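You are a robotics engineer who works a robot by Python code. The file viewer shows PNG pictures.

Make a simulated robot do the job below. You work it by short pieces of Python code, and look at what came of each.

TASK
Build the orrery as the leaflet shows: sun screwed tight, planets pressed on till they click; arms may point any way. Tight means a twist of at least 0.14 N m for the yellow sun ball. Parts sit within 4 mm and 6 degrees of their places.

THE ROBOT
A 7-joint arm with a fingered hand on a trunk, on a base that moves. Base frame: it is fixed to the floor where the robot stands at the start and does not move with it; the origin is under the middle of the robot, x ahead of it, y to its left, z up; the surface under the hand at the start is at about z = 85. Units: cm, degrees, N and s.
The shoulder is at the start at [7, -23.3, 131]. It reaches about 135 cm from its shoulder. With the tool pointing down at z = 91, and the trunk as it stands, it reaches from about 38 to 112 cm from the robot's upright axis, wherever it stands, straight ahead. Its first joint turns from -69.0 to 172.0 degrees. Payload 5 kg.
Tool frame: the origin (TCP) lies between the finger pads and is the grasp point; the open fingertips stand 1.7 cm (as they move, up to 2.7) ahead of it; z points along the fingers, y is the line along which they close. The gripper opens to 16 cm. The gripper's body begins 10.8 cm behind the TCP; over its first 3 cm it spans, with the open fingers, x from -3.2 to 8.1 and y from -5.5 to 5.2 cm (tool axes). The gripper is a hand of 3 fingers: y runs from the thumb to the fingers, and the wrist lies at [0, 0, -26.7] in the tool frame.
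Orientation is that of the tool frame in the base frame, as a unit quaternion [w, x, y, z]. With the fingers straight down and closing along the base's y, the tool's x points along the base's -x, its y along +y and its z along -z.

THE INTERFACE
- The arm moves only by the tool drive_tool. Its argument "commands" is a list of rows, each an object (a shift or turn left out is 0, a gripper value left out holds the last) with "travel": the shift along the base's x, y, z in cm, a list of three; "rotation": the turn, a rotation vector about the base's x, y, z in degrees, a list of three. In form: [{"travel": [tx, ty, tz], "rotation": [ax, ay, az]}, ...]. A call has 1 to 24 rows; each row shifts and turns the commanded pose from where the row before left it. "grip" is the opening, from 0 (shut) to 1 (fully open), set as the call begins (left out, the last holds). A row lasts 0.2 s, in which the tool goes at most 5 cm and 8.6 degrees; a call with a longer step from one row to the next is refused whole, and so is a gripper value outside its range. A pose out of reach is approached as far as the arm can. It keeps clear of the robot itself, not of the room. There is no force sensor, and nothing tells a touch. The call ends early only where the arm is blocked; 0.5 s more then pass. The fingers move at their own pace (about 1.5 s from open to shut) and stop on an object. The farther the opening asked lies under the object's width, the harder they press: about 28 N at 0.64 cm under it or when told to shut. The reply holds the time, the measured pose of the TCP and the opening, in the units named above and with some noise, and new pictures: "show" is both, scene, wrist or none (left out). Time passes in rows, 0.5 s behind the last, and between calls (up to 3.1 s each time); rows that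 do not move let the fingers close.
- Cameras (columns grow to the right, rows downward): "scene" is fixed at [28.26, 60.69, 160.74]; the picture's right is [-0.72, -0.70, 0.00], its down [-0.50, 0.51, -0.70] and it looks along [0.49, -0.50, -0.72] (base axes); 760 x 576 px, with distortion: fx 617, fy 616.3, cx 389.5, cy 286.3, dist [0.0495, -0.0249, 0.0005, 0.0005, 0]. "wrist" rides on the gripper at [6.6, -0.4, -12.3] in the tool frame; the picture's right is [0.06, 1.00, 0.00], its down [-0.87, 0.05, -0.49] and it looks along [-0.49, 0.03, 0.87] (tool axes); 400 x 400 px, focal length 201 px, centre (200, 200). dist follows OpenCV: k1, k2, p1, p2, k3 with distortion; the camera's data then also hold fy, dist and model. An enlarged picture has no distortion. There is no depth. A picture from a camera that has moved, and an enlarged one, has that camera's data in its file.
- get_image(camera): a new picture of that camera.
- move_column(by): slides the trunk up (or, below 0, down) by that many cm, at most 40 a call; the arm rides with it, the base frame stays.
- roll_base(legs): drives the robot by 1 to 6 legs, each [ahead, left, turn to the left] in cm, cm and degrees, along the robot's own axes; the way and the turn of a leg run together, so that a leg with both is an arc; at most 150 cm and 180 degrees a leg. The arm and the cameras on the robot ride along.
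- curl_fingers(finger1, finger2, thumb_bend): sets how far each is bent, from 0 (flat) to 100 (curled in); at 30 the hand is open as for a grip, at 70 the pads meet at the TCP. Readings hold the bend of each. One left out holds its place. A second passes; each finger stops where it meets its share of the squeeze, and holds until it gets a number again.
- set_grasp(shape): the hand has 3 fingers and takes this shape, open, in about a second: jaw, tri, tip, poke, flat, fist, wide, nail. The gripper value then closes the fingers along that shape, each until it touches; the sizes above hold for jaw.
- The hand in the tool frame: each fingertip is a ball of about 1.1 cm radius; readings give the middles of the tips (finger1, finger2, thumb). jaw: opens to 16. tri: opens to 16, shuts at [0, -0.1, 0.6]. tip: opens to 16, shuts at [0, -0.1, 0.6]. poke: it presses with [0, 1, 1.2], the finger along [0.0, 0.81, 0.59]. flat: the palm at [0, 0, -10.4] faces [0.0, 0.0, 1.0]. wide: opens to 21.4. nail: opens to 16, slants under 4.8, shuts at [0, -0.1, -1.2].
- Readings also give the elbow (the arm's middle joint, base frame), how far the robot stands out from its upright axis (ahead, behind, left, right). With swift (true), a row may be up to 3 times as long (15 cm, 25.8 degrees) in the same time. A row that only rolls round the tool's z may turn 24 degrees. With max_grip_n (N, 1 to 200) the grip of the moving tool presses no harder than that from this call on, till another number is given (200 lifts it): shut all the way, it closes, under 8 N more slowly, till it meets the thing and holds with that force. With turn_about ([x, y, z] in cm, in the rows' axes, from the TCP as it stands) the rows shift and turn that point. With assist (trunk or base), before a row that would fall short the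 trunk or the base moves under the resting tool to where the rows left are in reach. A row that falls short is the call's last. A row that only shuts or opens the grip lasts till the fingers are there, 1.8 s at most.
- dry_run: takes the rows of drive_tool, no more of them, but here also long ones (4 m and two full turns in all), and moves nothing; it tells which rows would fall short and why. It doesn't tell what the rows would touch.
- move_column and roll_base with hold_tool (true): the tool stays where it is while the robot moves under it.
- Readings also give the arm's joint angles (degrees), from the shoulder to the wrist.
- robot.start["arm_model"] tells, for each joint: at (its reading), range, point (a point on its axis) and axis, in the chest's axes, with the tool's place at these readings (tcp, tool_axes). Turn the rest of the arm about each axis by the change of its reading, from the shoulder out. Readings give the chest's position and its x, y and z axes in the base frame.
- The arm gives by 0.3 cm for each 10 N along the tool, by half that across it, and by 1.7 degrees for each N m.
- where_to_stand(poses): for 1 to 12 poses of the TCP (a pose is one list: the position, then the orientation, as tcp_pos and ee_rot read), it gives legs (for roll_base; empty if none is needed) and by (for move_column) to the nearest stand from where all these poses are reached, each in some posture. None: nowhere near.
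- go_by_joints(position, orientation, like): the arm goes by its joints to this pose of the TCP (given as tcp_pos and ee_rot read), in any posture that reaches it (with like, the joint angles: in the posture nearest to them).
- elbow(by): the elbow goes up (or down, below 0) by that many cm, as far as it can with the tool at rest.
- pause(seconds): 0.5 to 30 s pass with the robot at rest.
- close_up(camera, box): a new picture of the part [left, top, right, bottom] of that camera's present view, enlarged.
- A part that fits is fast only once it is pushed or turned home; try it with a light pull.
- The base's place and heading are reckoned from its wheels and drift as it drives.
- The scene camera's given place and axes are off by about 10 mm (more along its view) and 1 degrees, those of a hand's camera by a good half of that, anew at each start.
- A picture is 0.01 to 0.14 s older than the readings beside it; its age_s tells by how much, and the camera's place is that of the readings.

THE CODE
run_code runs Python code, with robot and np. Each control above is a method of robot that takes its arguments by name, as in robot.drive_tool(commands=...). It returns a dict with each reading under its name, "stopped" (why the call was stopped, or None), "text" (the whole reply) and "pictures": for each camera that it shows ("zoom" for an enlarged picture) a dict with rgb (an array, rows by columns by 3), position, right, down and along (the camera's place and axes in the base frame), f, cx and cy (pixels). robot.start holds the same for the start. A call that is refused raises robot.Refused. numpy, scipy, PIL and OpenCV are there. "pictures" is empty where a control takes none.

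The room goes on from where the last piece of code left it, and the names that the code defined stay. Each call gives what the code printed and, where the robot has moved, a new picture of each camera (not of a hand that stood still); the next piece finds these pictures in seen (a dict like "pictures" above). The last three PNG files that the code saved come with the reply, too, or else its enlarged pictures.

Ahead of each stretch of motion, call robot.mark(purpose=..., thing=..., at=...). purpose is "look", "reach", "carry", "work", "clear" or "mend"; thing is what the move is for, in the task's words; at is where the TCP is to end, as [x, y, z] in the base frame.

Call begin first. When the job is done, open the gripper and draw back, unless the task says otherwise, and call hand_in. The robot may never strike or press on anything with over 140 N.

Request:
begin()

```text
The code runs in /workdir/runs/start0.
t: 0.0
tcp_pos: [69.08, -5.84, 113.93]
ee_rot: [0.0, 0.0, 1.0, 0.0]
grip_width: 16.02
shape: jaw
bend: [30.0, 30.0, 30.0]
fingertips: [[1.56, 8.94, 0.7], [-1.5, 9.0, 0.63], [-0.02, -9.19, 0.5]]
joint angles: [115.7, 27.4, -100.6, 109.9, -83.7, 21.6, 81.6]
elbow: [53.81, -45.8, 152.53]
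trunk travel left (down, up): [-70.0, 24.0]
robot x, y, heading: [0.07, -0.23, 0.0]
stands out: [74.6, 28.0, 28.0, 54.5]
chest position: [0.66, -0.47, 131.02]
chest axes: [[1.0, 0.0, -0.0046], [0.0, 1.0, 0.003], [0.0046, -0.003, 1.0]]
at 0 s; pictures: scene, wrist
```

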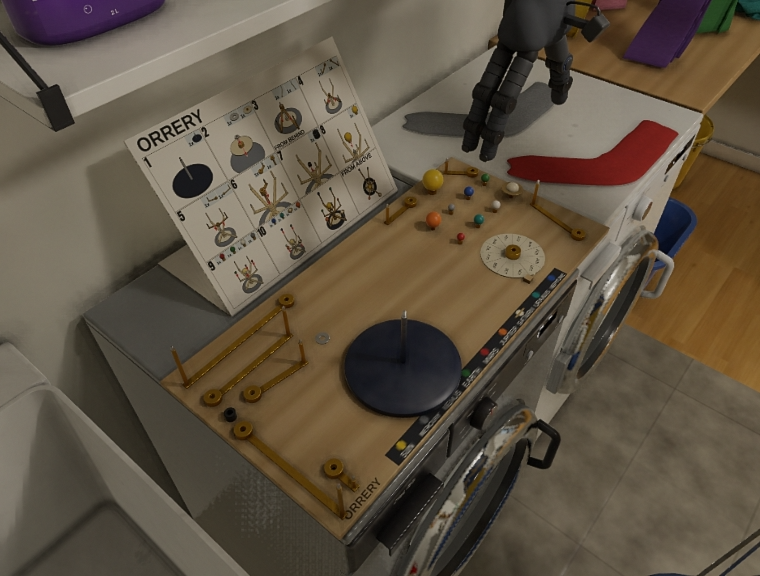

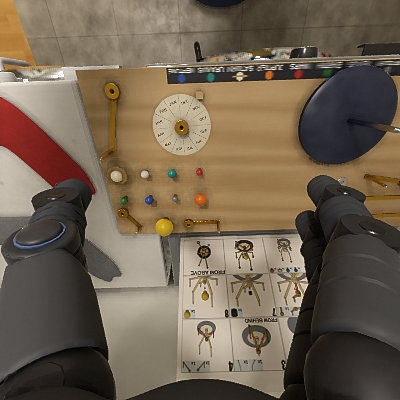

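```python
from PIL import Image
import cv2, json
print(robot.start.keys())
for k,v in robot.start.items():
    if k not in('pictures','text'): print(k,v)
for c,p in robot.start['pictures'].items():
    print(c,{k:v for k,v in p.items() if k!='rgb'})
def zoom(cam,box,name):
    r=robot.close_up(camera=cam,box=box)
    p=r['pictures']['zoom']
    Image.fromarray(p['rgb']).save(name)
    return p
z1=zoom('scene',[120,30,400,320],'a.png')
print(z1['rgb'].shape,{k:v for k,v in z1.items() if k!='rgb'})
z2=zoom('scene',[130,90,260,220],'b.png')
z3=zoom('scene',[240,40,370,170],'c.png')
```

```text
dict_keys(['stopped', 'text', 't', 'tcp_pos', 'ee_rot', 'grip_width', 'shape', 'bend', 'fingertips', 'joint angles', 'elbow', 'trunk travel left (down, up)', 'robot x, y, heading', 'stands out', 'chest position', 'chest axes', 'pictures', 'arm_model'])
stopped None
t 0.0
tcp_pos [69.08, -5.84, 113.93]
ee_rot [0.0, 0.0, 1.0, 0.0]
grip_width 16.02
shape jaw
bend [30.0, 30.0, 30.0]
fingertips [[1.56, 8.94, 0.7], [-1.5, 9.0, 0.63], [-0.02, -9.19, 0.5]]
joint angles [115.7, 27.4, -100.6, 109.9, -83.7, 21.6, 81.6]
elbow [53.81, -45.8, 152.53]
trunk travel left (down, up) [-70.0, 24.0]
robot x, y, heading [0.07, -0.23, 0.0]
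stands out [74.6, 28.0, 28.0, 54.5]
chest position [0.66, -0.47, 131.02]
chest axes [[1.0, 0.0, -0.0046], [0.0, 1.0, 0.003], [0.0046, -0.003, 1.0]]
arm_model {'at': [115.7, 27.38, -100.59, 109.93, -83.74, 21.63, 81.64], 'range': [[-66.0, 170.0], [-23.0, 147.0], [-147.0, 147.0], [2.0, 144.0], [-84.0, 84.0], [-115.0, 115.0], [-172.0, 172.0]], 'point': [[6.39, -14.14, 0.13], [6.39, -22.93, 0.15], [19.84, -30.66, 6.73], [53.06, -45.4, 22.18], [64.39, -4.46, 19.16], [67.9, -5.01, 10.43], [67.95, -5.04, 4.93]], 'axis': [[0.0, -1.0, 0.003], [0.4378, -0.0027, -0.8991], [0.7984, -0.4587, 0.3901], [-0.3544, 0.1659, 0.9203], [0.9165, -0.1336, 0.3771], [0.1458, 0.9893, -0.0037], [0.0085, -0.0049, -1.0]], 'slides': [False, False, False, False, False, False, False], 'tcp': [68.13, -5.14, -16.24], 'tool_axes': [[-1.0, 0.0003, -0.0085], [0.0004, 1.0, -0.0049], [0.0085, -0.0049, -1.0]]}
scene {'position': array([ 28.26,  60.69, 160.74]), 'right': array([-0.7159, -0.6982,  0.    ]), 'down': array([-0.5009,  0.5136, -0.6967]), 'along': array([ 0.4864, -0.4988, -0.7174]), 'f': 617.0, 'cx': 389.5, 'cy': 286.3, 'fy': 616.3, 'dist': array([ 0.0495, -0.0249,  0.0005,  0.0005,  0.    ]), 'model': 'radial', 'age_s': 0.031}
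wrist {'position': array([ 62.56,  -6.26, 126.37]), 'right': array([-0.0613,  0.9981,  0.0011]), 'down': array([0.8696, 0.0528, 0.4909]), 'along': array([ 0.4899,  0.0311, -0.8713]), 'f': 201.2, 'cx': 200.0, 'cy': 200.0, 'age_s': 0.028}
(575, 760, 3) {'position': array([ 28.26,  60.69, 160.74]), 'right': array([-0.7159, -0.6982,  0.    ]), 'down': array([-0.5009,  0.5136, -0.6967]), 'along': array([ 0.4864, -0.4988, -0.7174]), 'f': 1229.1, 'cx': 635.8, 'cy': 507.5, 'age_s': 0.031}
at 0 s; pictures: a.png, b.png, c.png
```

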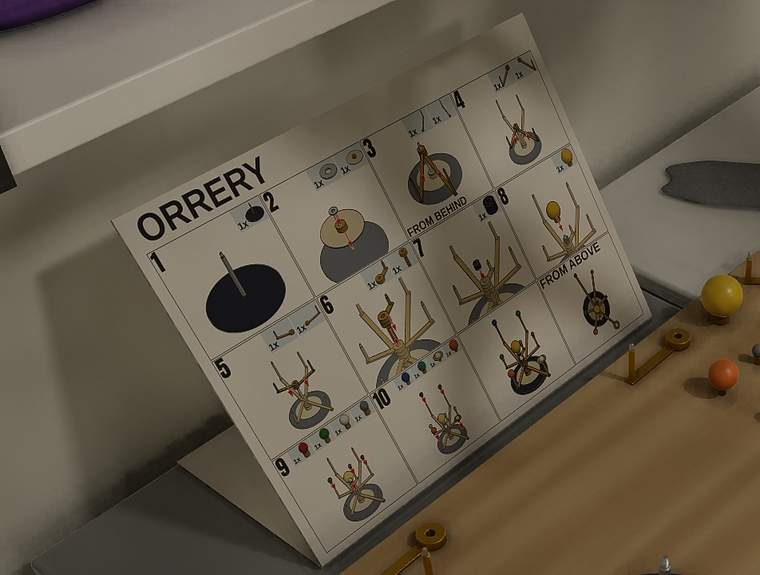

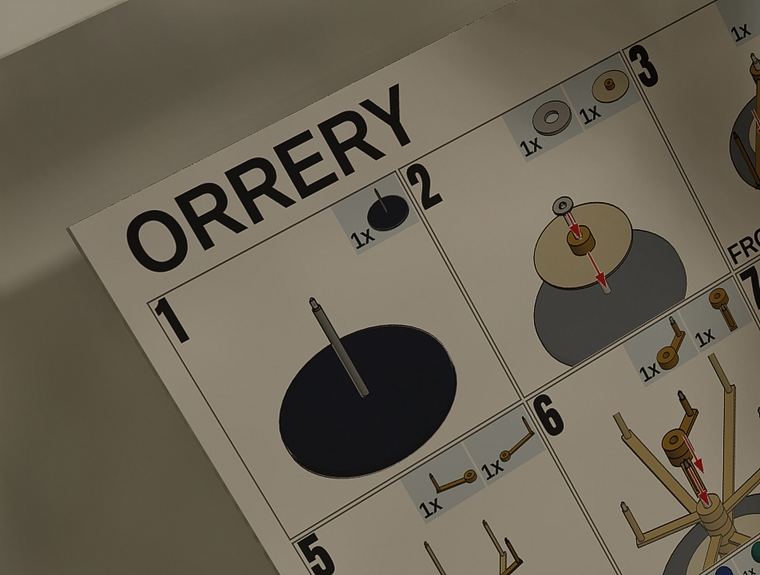

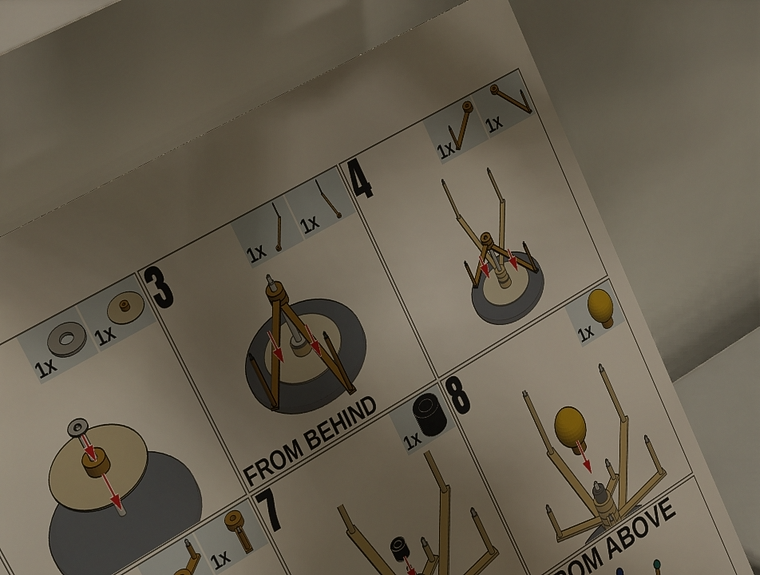

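```python
def ray(p,u,v):
    if 'dist' in p and p.get('dist') is not None:
        K=np.array([[p['f'],0,p['cx']],[0,p.get('fy',p['f']),p['cy']],[0,0,1]])
        x,y=cv2.undistortPoints(np.array([[[u,v]]],float),K,np.array(p['dist']))[0,0]
    else:
        x=(u-p['cx'])/p['f'];y=(v-p['cy'])/p['f']
    d=np.array(p['along'])+x*np.array(p['right'])+y*np.array(p['down'])
    return np.array(p['position'],float),d/np.linalg.norm(d)
def proj(p,X):
    X=np.atleast_2d(np.array(X,float))-p['position']
    x=X@p['right']/(X@p['along']);y=X@p['down']/(X@p['along'])
    if 'dist' in p and p.get('dist') is not None:
        k1,k2,p1,p2,k3=p['dist'];r2=x*x+y*y;s=1+k1*r2+k2*r2*r2+k3*r2**3
        x,y=x*s+2*p1*x*y+p2*(r2+2*x*x), y*s+p1*(r2+2*y*y)+2*p2*x*y
    return np.c_[p['f']*x+p['cx'],p.get('fy',p['f'])*y+p['cy']]
def atz(p,u,v,z):
    o,d=ray(p,u,v);return o+d*(z-o[2])/d[2]
# leaflet corners in z1
cs=np.array([[111,221],[523,13],[651,316],[320,565]],float)
def nrm(p,uv): return (np.array(uv)-[p['cx'],p['cy']])/p['f']
def zoom0(cam,box): return robot.close_up(camera=cam,box=[int(b) for b in box])['pictures']['zoom']
print(z2['along'],z1['along'])
W,H=2400,1800
Hm=cv2.getPerspectiveTransform(np.float32([[0,0],[W,0],[W,H],[0,H]]),np.float32(nrm(z1,cs)))
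out=np.zeros((H,W,3));wt=np.zeros((H,W))
S=robot.start['pictures']['scene']
for y0 in range(30,320,70):
  for x0 in range(120,400,95):
    p=zoom0('scene',[x0,y0,x0+126,y0+95])
    K=np.array([[p['f'],0,p['cx']],[0,p['f'],p['cy']],[0,0,1]])
    im=cv2.warpPerspective(p['rgb'],K@Hm,(W,H),flags=cv2.INTER_CUBIC|cv2.WARP_INVERSE_MAP)
    m=np.zeros(p['rgb'].shape[:2],np.float32);m[4:-4,4:-4]=1
    m=cv2.warpPerspective(m,K@Hm,(W,H),flags=cv2.INTER_LINEAR|cv2.WARP_INVERSE_MAP)
    out+=im*m[...,None];wt+=m
leaf=np.clip(out/np.maximum(wt,1e-3)[...,None]*1.6,0,255).astype(np.uint8)
Image.fromarray(leaf[200:1250,0:1250]).save('a.png')
Image.fromarray(leaf[200:1250,1150:2400]).save('b.png')
Image.fromarray(leaf[1150:,:]).save('c.png')
```

```text
[ 0.4864 -0.4988 -0.7174] [ 0.4864 -0.4988 -0.7174]
at 0 s; pictures: a.png, b.png
```

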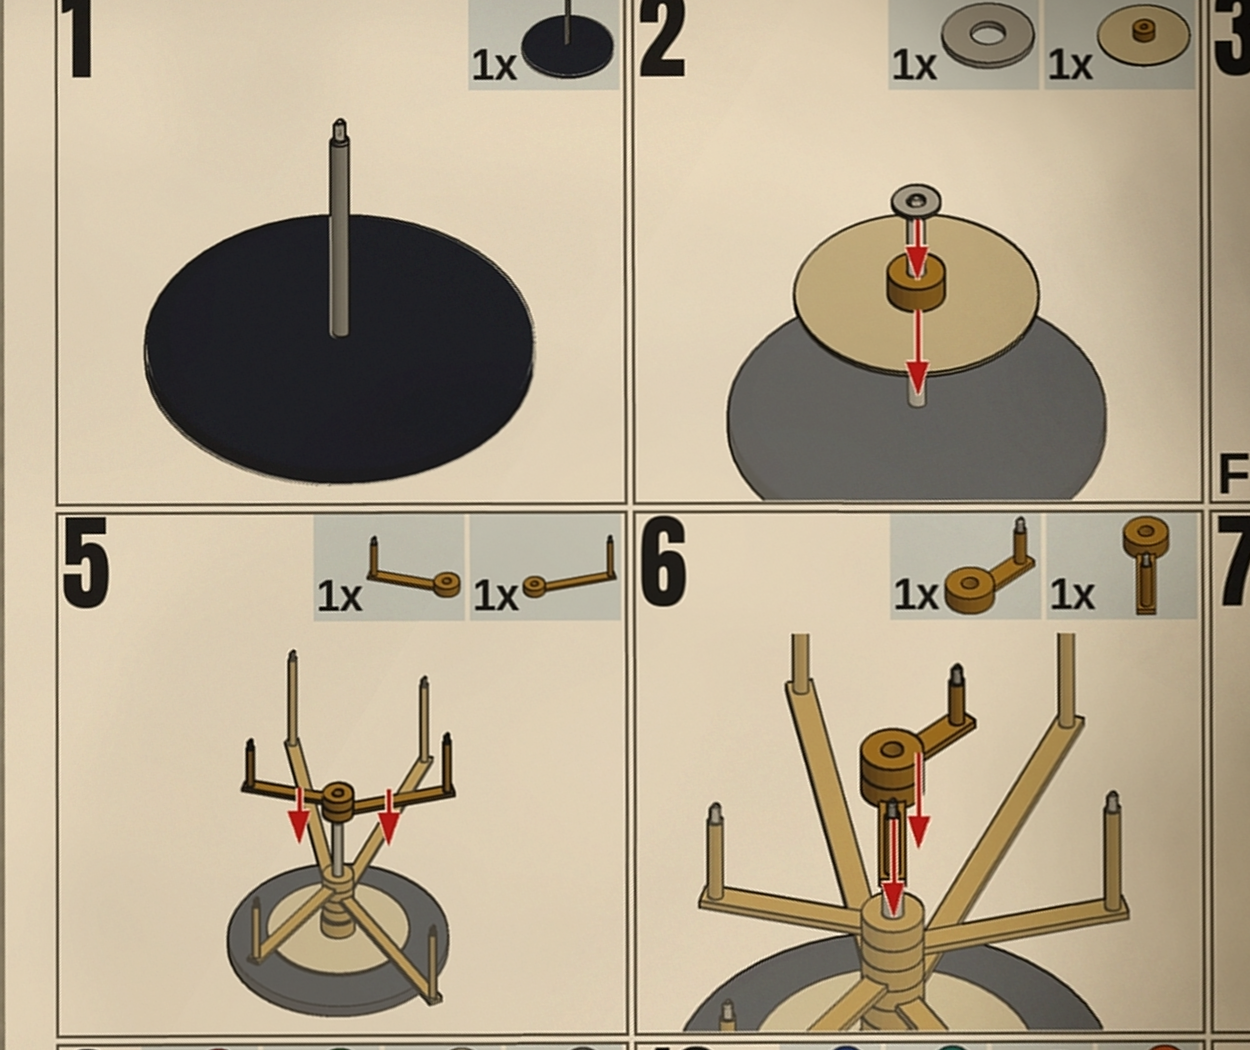

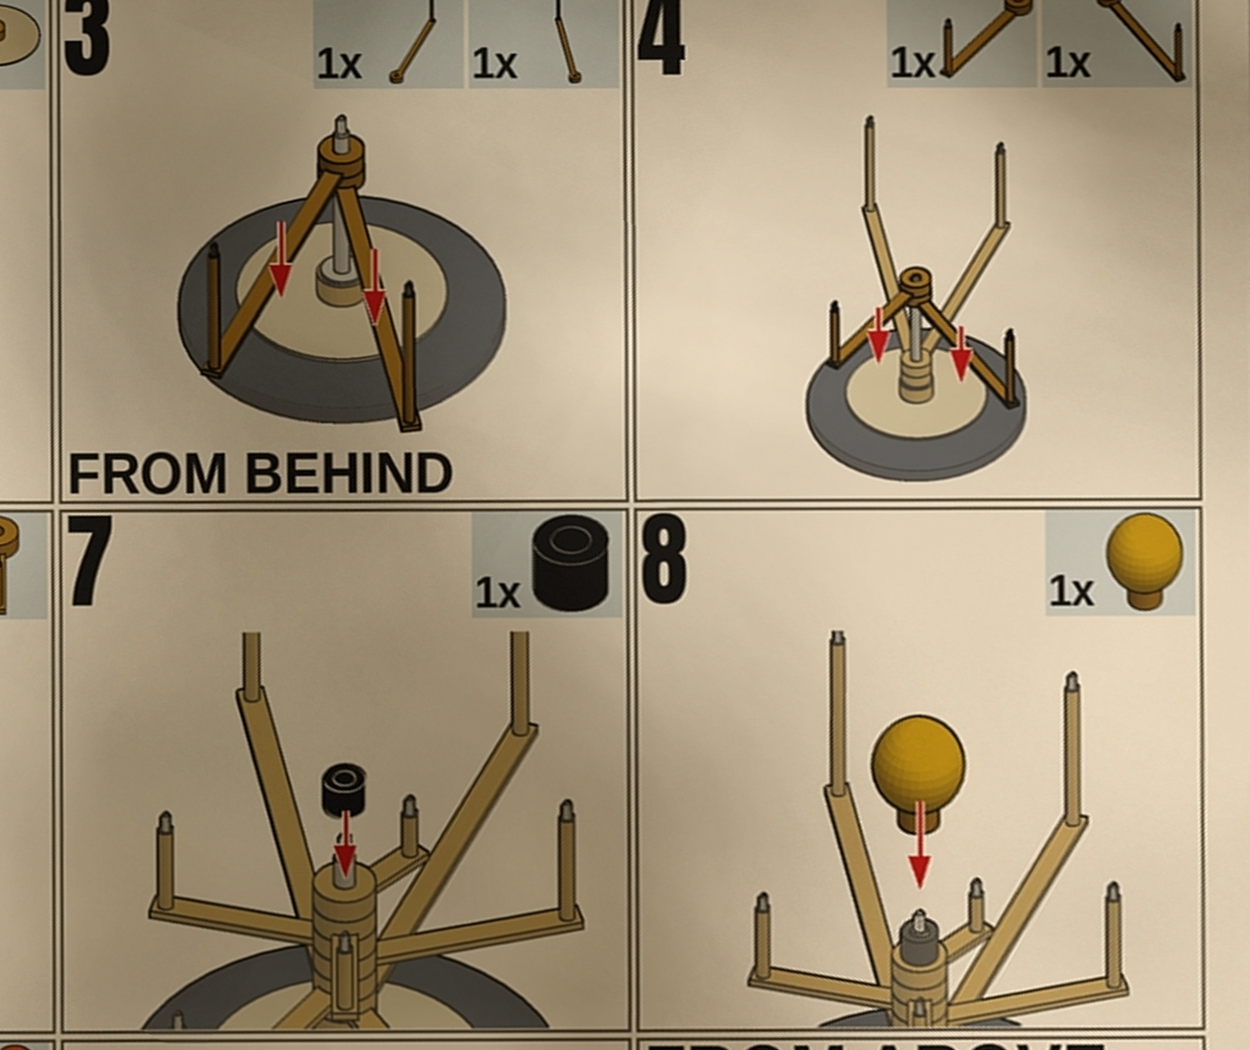

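```python
Image.fromarray(leaf[1200:,0:1250]).save('a.png')
Image.fromarray(leaf[1200:,1150:]).save('b.png')
z=zoom('scene',[380,260,580,470],'c.png')
```

```text
at 0 s; pictures: a.png, b.png, c.png
```

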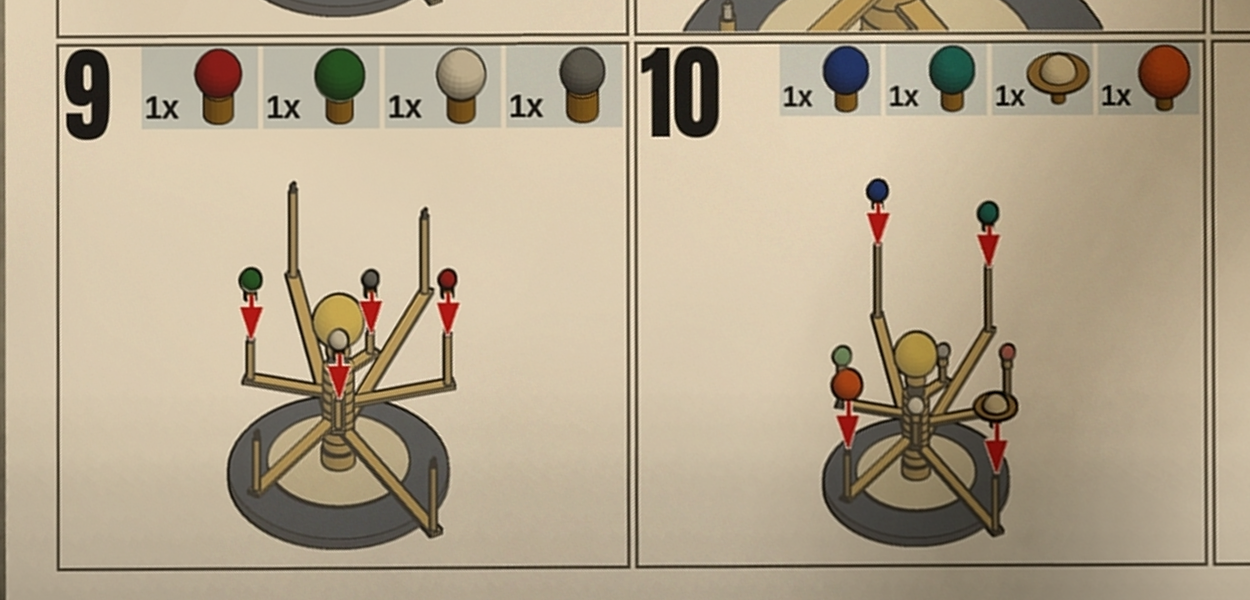

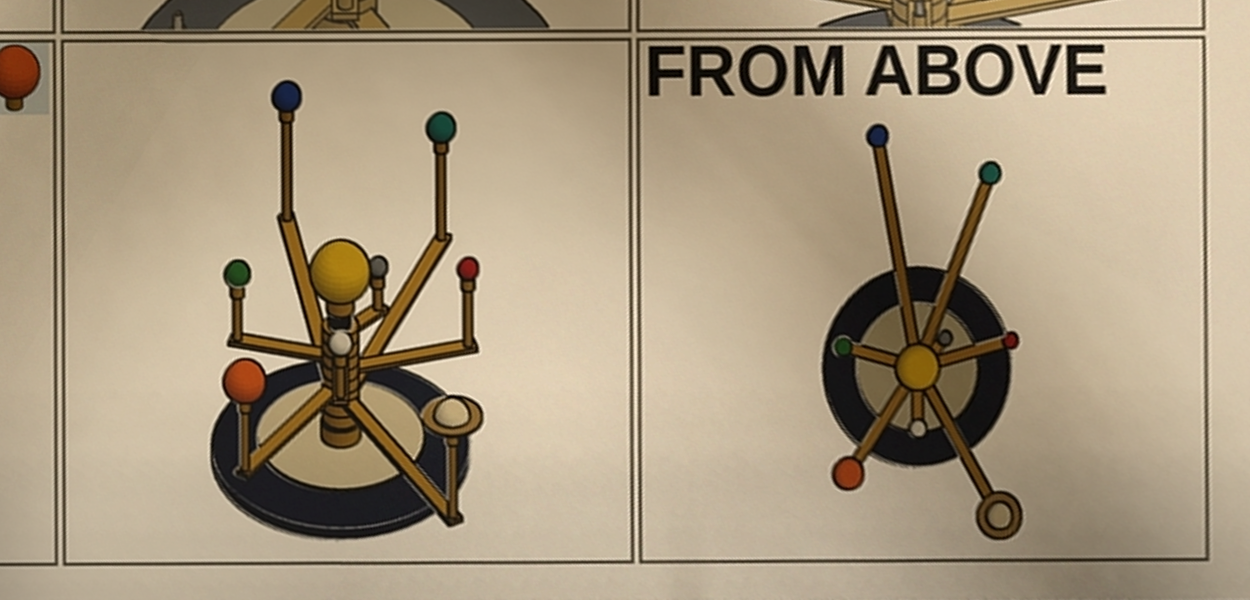

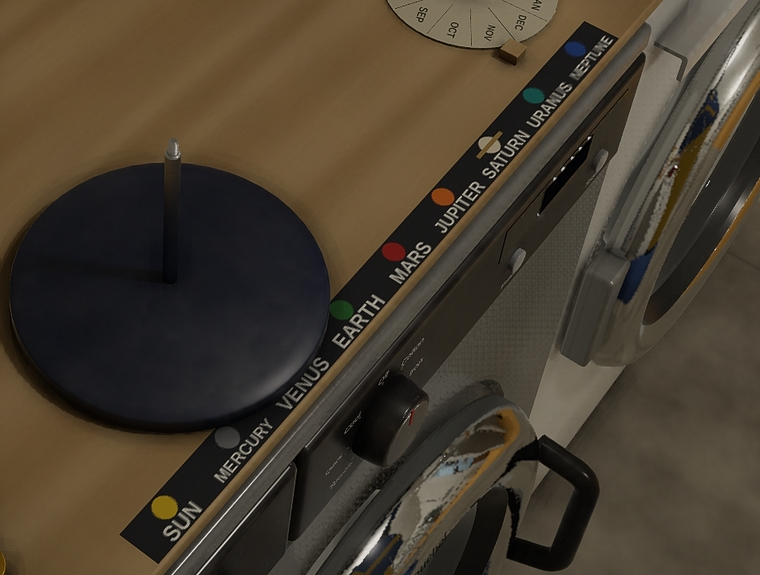

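```python
za=zoom('scene',[160,280,340,420],'a.png')
zb=zoom('scene',[200,390,380,530],'b.png')
zc=zoom('scene',[375,145,600,300],'c.png')
```

```text
at 0 s; pictures: a.png, b.png, c.png
```

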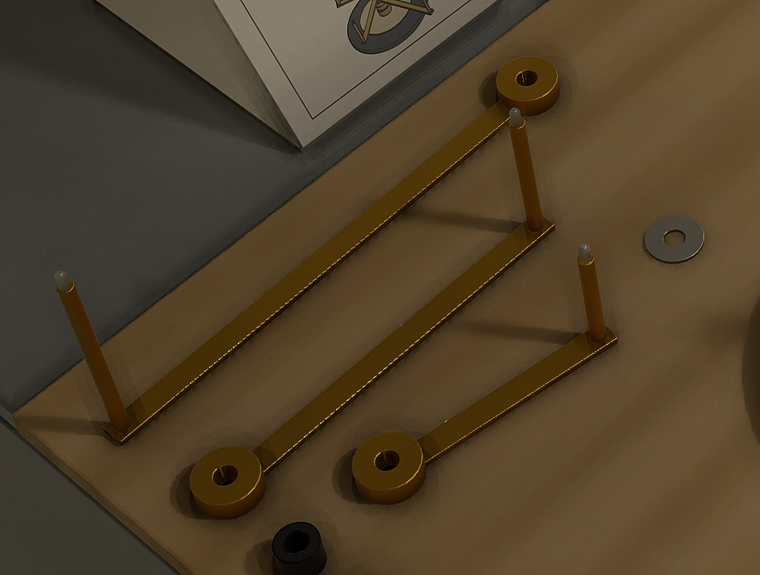

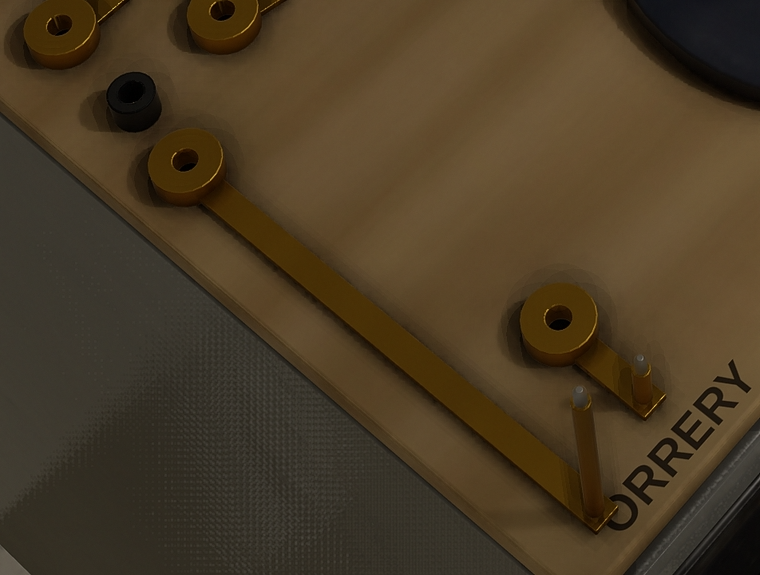

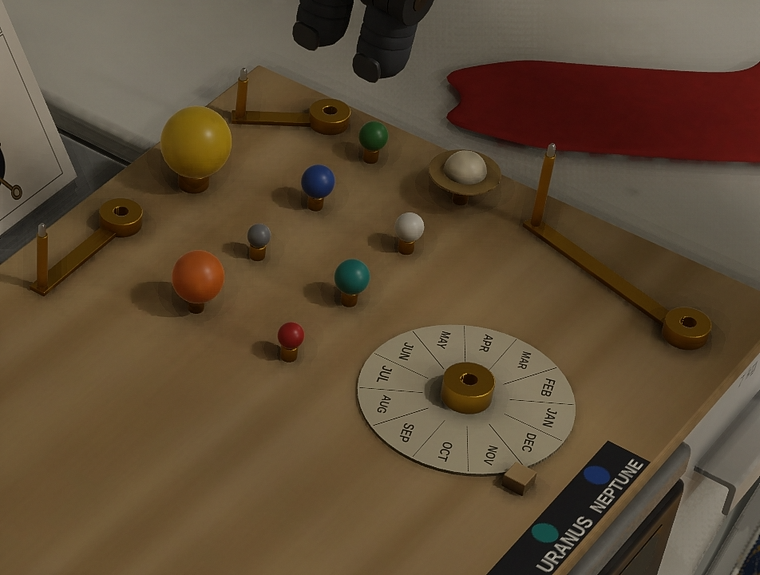

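```python
zd=zoom('scene',[470,215,570,295],'a.png')
zw=zoom('wrist',[90,60,240,250],'b.png')
zp=zoom('scene',[340,295,470,425],'c.png')
for z in (zd,zw,zp): print(z['rgb'].shape,z['f'],z['cx'],z['cy'],z['position'])
```

```text
(575, 760, 3) 4431.4 -553.9 512.0 [ 28.26  60.69 160.74]
(400, 400, 3) 423.5 273.7 294.7 [ 62.56  -6.26 126.37]
(575, 760, 3) 2732.7 311.4 -38.7 [ 28.26  60.69 160.74]
at 0 s; pictures: a.png, b.png, c.png
```

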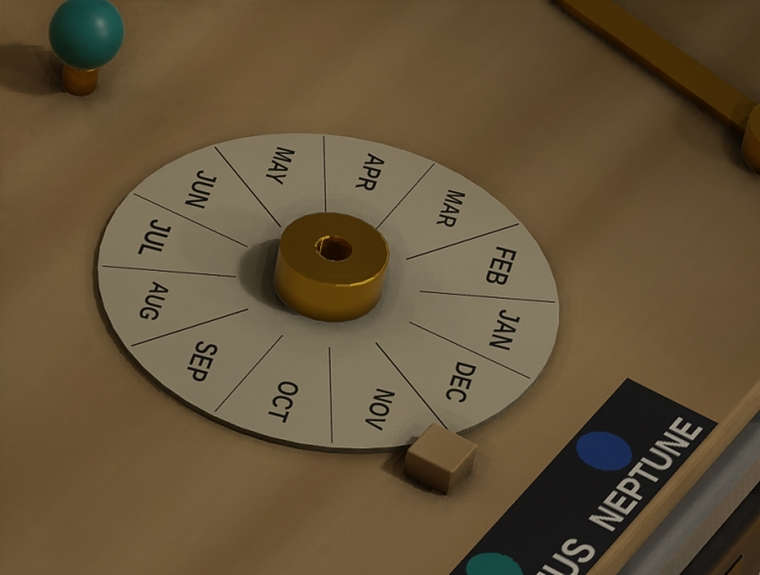

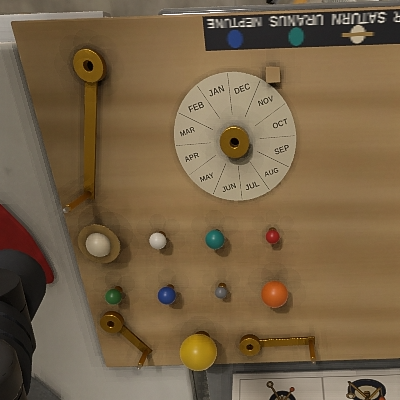

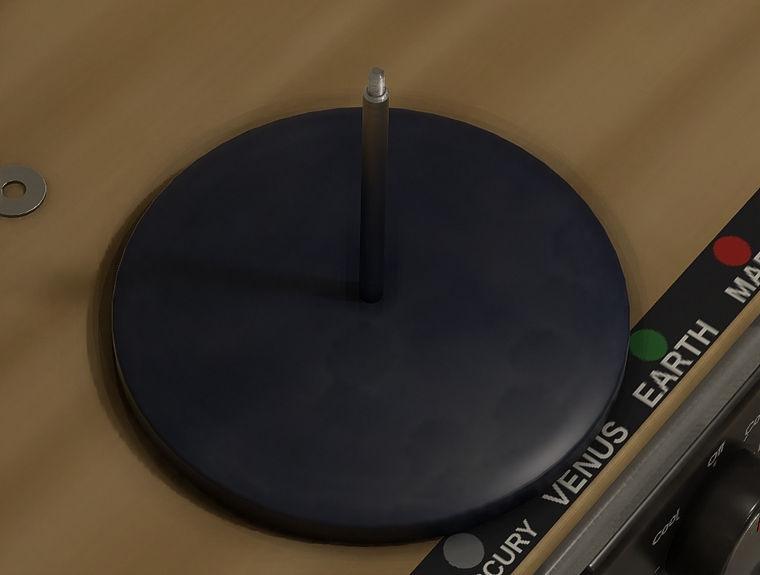

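```python
zh=zoom('scene',[450,50,590,170],'a.png')
zh2=zoom('wrist',[280,160,400,280],'b.png')
zh3=zoom('wrist',[0,160,120,280],'c.png')
print(robot.start['text'])
```

```text
t: 0.0
tcp_pos: [69.08, -5.84, 113.93]
ee_rot: [0.0, 0.0, 1.0, 0.0]
grip_width: 16.02
shape: jaw
bend: [30.0, 30.0, 30.0]
fingertips: [[1.56, 8.94, 0.7], [-1.5, 9.0, 0.63], [-0.02, -9.19, 0.5]]
joint angles: [115.7, 27.4, -100.6, 109.9, -83.7, 21.6, 81.6]
elbow: [53.81, -45.8, 152.53]
trunk travel left (down, up): [-70.0, 24.0]
robot x, y, heading: [0.07, -0.23, 0.0]
stands out: [74.6, 28.0, 28.0, 54.5]
chest position: [0.66, -0.47, 131.02]
chest axes: [[1.0, 0.0, -0.0046], [0.0, 1.0, 0.003], [0.0046, -0.003, 1.0]]
at 0 s; pictures: a.png, b.png, c.png
```

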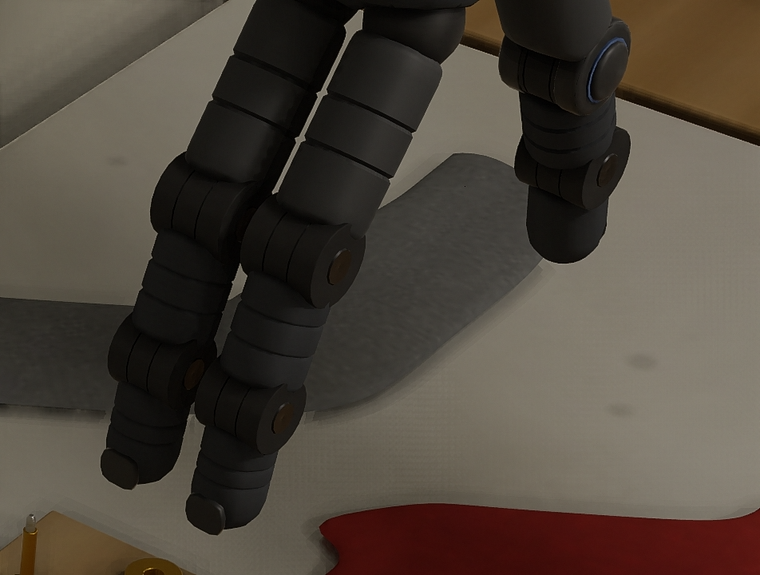

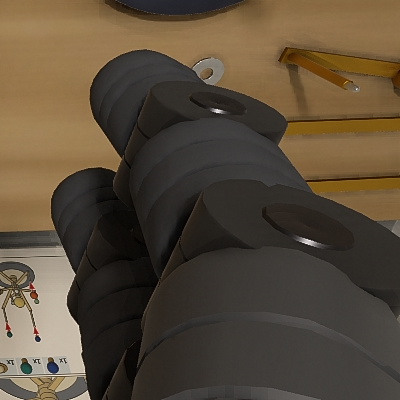

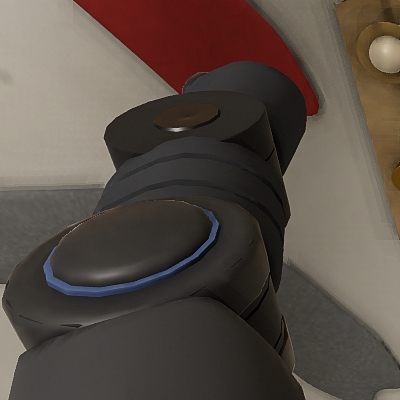

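```python
import time, pickle
def mosaic(cam,box,Z=6):
    """undistorted Z-times picture of box; returns picture dict"""
    tw,th=((126,95) if cam=='scene' else (66,66))
    if Z!=6: tw,th=int(tw*6/Z),int(th*6/Z)
    Wc,Hc=((760,576) if cam=='scene' else (400,400))
    f0,cx0,cy0=((617,389.5,286.3) if cam=='scene' else (201.2,200,200))
    x0,y0,x1,y1=box
    W=int((x1-x0)*Z);H=int((y1-y0)*Z)
    f=f0*Z;cx=(cx0-x0)*Z;cy=(cy0-y0)*Z
    out=np.zeros((H,W,3),np.float32);wt=np.zeros((H,W),np.float32);poses=[]
    nx=max(1,int(np.ceil((x1-x0-tw)/(tw-6)))+1);ny=max(1,int(np.ceil((y1-y0-th)/(th-6)))+1)
    for yy in np.linspace(y0,max(y0,y1-th),ny):
        for xx in np.linspace(x0,max(x0,x1-tw),nx):
            xx_=int(min(max(xx,0),Wc-tw));yy_=int(min(max(yy,0),Hc-th))
            p=zoom0(cam,[xx_,yy_,xx_+tw,yy_+th])
            s=p['f']/f
            M=np.array([[s,0,p['cx']-s*cx],[0,s,p['cy']-s*cy]])
            im=cv2.warpAffine(p['rgb'],M,(W,H),flags=cv2.INTER_CUBIC|cv2.WARP_INVERSE_MAP)
            m=np.zeros(p['rgb'].shape[:2],np.float32);m[2:-2,2:-2]=1
            m=cv2.warpAffine(m,M,(W,H),flags=cv2.INTER_LINEAR|cv2.WARP_INVERSE_MAP)
            out+=im*m[...,None];wt+=m;poses.append(np.r_[p['position'],p['right'],p['down'],p['along']])
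    poses=np.array(poses);pm=poses.mean(0)
    return dict(rgb=np.clip(out/np.maximum(wt,1e-3)[...,None],0,255).astype(np.uint8),position=pm[:3],right=pm[3:6],down=pm[6:9],along=pm[9:],f=f,cx=cx,cy=cy,cam=cam,sd=poses.std(0))
t=time.time()
S0=mosaic('scene',[150,130,620,550]);print(time.time()-t)
W0=mosaic('wrist',[60,50,400,250]);print(time.time()-t,W0['sd'])
Image.fromarray(S0['rgb']).resize((1410,1260)).save('a.png');Image.fromarray(W0['rgb']).save('b.png')
```

```text
36.57800817489624
50.358020305633545 [3.55271368e-14 8.88178420e-16 7.10542736e-14 1.38777878e-17
 5.55111512e-16 0.00000000e+00 3.33066907e-16 2.08166817e-17
 5.55111512e-17 2.77555756e-16 6.93889390e-18 2.22044605e-16]
at 0 s; pictures: a.png
```

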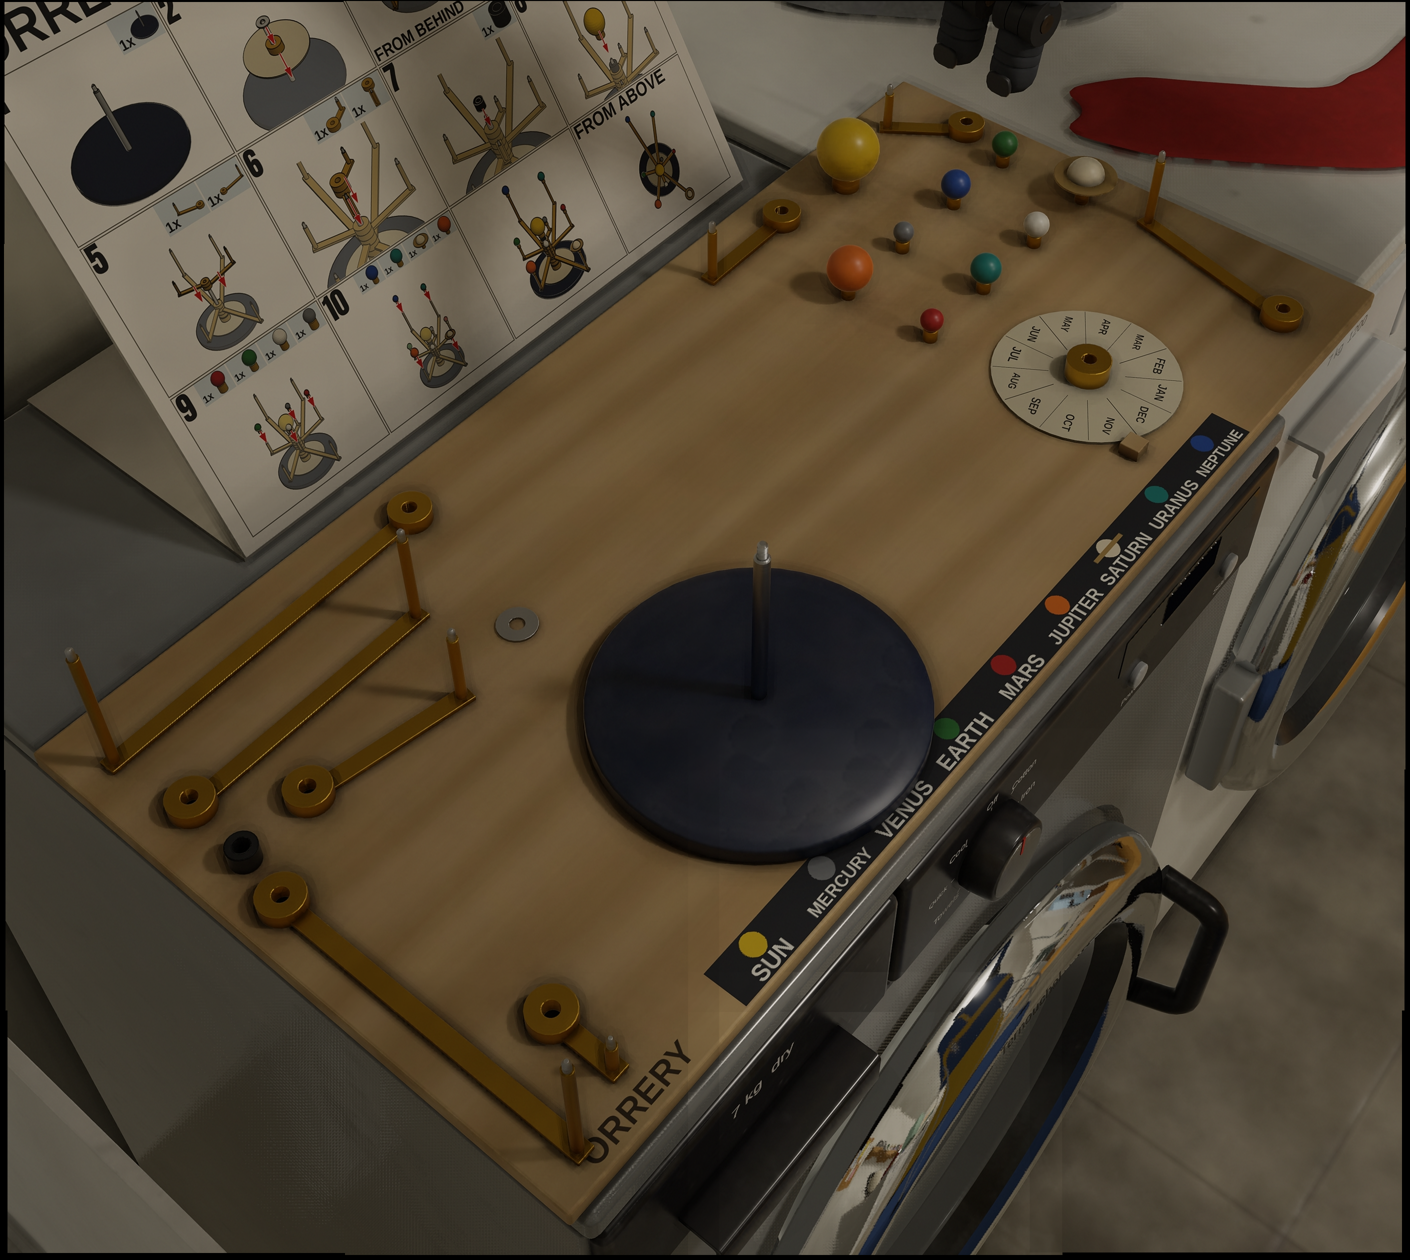

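```python
Image.fromarray(W0['rgb'][:,:1100]).save('a.png');Image.fromarray(W0['rgb'][:,1100:]).save('b.png')
pickle.dump((S0,W0,leaf),open('m0.pkl','wb'))
```

```text
at 0 s; pictures: a.png, b.png
```

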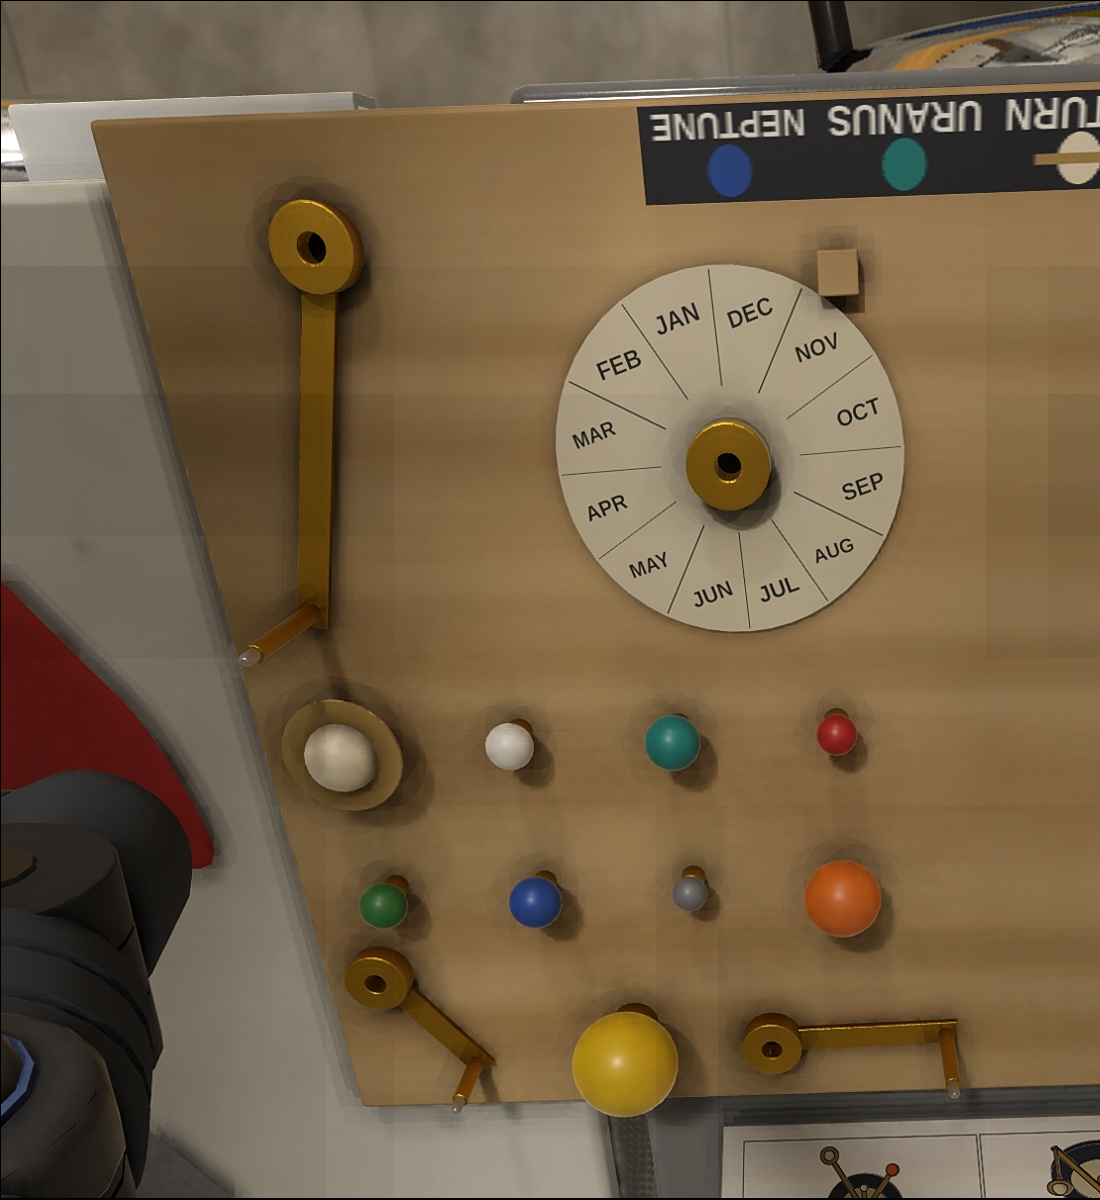

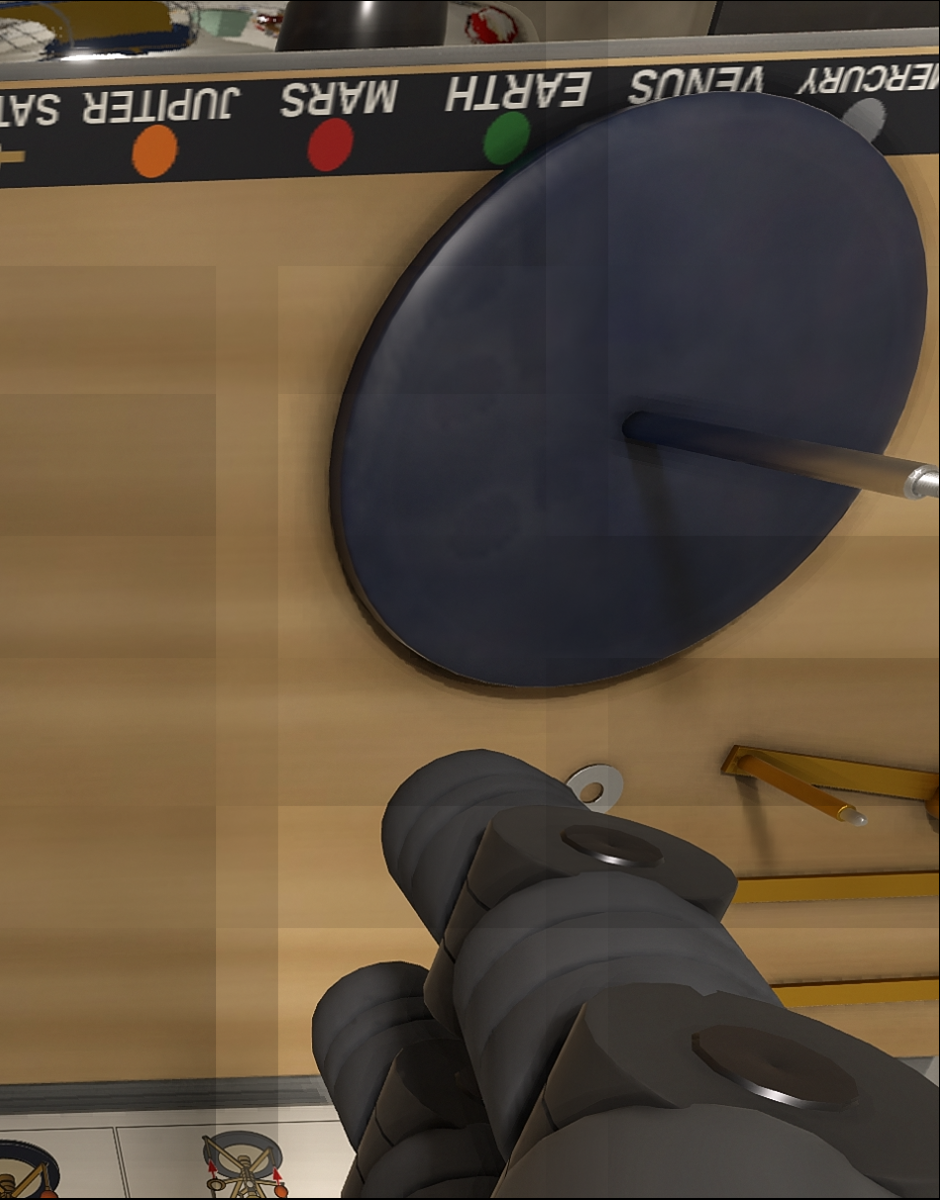

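```python
from scipy.optimize import least_squares
from scipy.spatial.transform import Rotation as Rot
np.set_printoptions(precision=2,suppress=True,linewidth=150)
def tri(obs):
    A=np.zeros((3,3));b=np.zeros(3);R=[]
    for p,uv in obs:
        o,d=ray(p,*uv);M=np.eye(3)-np.outer(d,d);A+=M;b+=M@o;R.append((o,M))
    X=np.linalg.solve(A,b)
    return X,[round(float(np.linalg.norm(M@(X-o))),3) for o,M in R]
m0={'aJ':((1283,308),(311,247)),'dial':((1089,358),(728,466)),'aV':((967,121),(375,985)),'aE':((782,210),(771,1050)),
'sun':((848,149),(625,1063)),'jup':((850,268),(842,897)),'mars':((932,320),(837,734)),'ura':((986,267),(672,742)),'ven':((1037,224),(509,746)),
'mer':((903,231),(689,893)),'nep':((956,184),(535,902)),'ear':((1005,144),(383,905)),'sat':((1086,172),(340,757)),
'Lnep':((1202,442),(730,170)),'Lura':((1156,494),(904,164)),'Ljup':((1057,605),(1255,151)),'Lmars':((1003,664),(1431,144)),
'wash':((517,624),(1691,792)),'pinMa':((452,633),(1957,819)),'postb':((759,693),(1735,427)),'postsh':((762,560),(2020,480)),'Lc':((1212,414),(646,205))}
for k,(a,b) in m0.items():
    print(k,*tri([(S0,np.array(a)*2),(W0,b)]))
```

```text
aJ [ 63.14 -21.12  89.06] [1.104, 1.104]
dial [68.2  -9.36 89.83] [0.79, 0.79]
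aV [ 85.93 -20.77  91.58] [0.428, 0.428]
aE [89.16 -7.15 90.13] [0.242, 0.242]
sun [ 88.27 -12.12  92.55] [0.21, 0.21]
jup [81.89 -5.01 91.05] [0.358, 0.358]
mars [76.28 -5.58 90.17] [0.549, 0.549]
ura [ 76.54 -10.74  90.91] [0.57, 0.57]
ven [ 76.8  -15.79  91.15] [0.658, 0.658]
mer [ 82.19 -10.15  90.74] [0.393, 0.393]
nep [ 82.31 -15.13  91.55] [0.461, 0.461]
ear [ 82.41 -19.97  92.  ] [0.503, 0.503]
sat [ 76.95 -20.6   92.36] [0.672, 0.672]
Lnep [60.69 -9.73 87.9 ] [0.978, 0.978]
Lura [60.29 -4.95 87.65] [0.919, 0.919]
Ljup [59.47  4.74 87.31] [0.817, 0.817]
Lmars [59.07  9.6  87.19] [0.748, 0.748]
wash [78.01 24.74 87.34] [0.278, 0.278]
pinMa [76.52 29.62 92.14] [0.229, 0.229]
postb [65.73 20.11 88.62] [0.549, 0.549]
postsh [65.61 20.06 98.39] [0.401, 0.401]
Lc [ 61.63 -12.07  87.81] [1.02, 1.02]
at 0 s; pictures: none, as the robot has not moved
```

```python
for i in range(3):
    r=robot.get_image(camera='wrist');print({k:v for k,v in r.items() if k not in('pictures',)},r['pictures']['wrist']['position'])
print([m for m in dir(robot) if not m.startswith('_')])
def q2R(q): return Rot.from_quat([q[1],q[2],q[3],q[0]]).as_matrix()
def R2q(R):
    q=Rot.from_matrix(R).as_quat();return [float(q[3]),float(q[0]),float(q[1]),float(q[2])]
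Sh=mosaic('scene',[455,70,581,165]);Image.fromarray(np.clip(Sh['rgb']*1.8,0,255).astype(np.uint8)).save('a.png')
st=robot.start
tips=np.array(st['fingertips'])@q2R(st['ee_rot']).T+st['tcp_pos']
print(tips,proj(Sh,tips),proj(W0,tips))
```

```text
{'stopped': None, 'text': 'taken', 'taken': ''} [ 62.56  -6.26 126.37]
{'stopped': None, 'text': 'taken', 'taken': ''} [ 62.56  -6.26 126.37]
{'stopped': None, 'text': 'taken', 'taken': ''} [ 62.56  -6.26 126.37]
['Refused', 'start']
[[ 67.52   3.1  113.23]
 [ 70.58   3.16 113.3 ]
 [ 69.1  -15.03 113.43]] [[154.04 568.15]
 [ 45.59 511.58]
 [562.29 231.12]] [[1608.77  760.02]
 [1527.99  981.63]
 [  60.87  804.13]]
at 0 s; pictures: a.png
```

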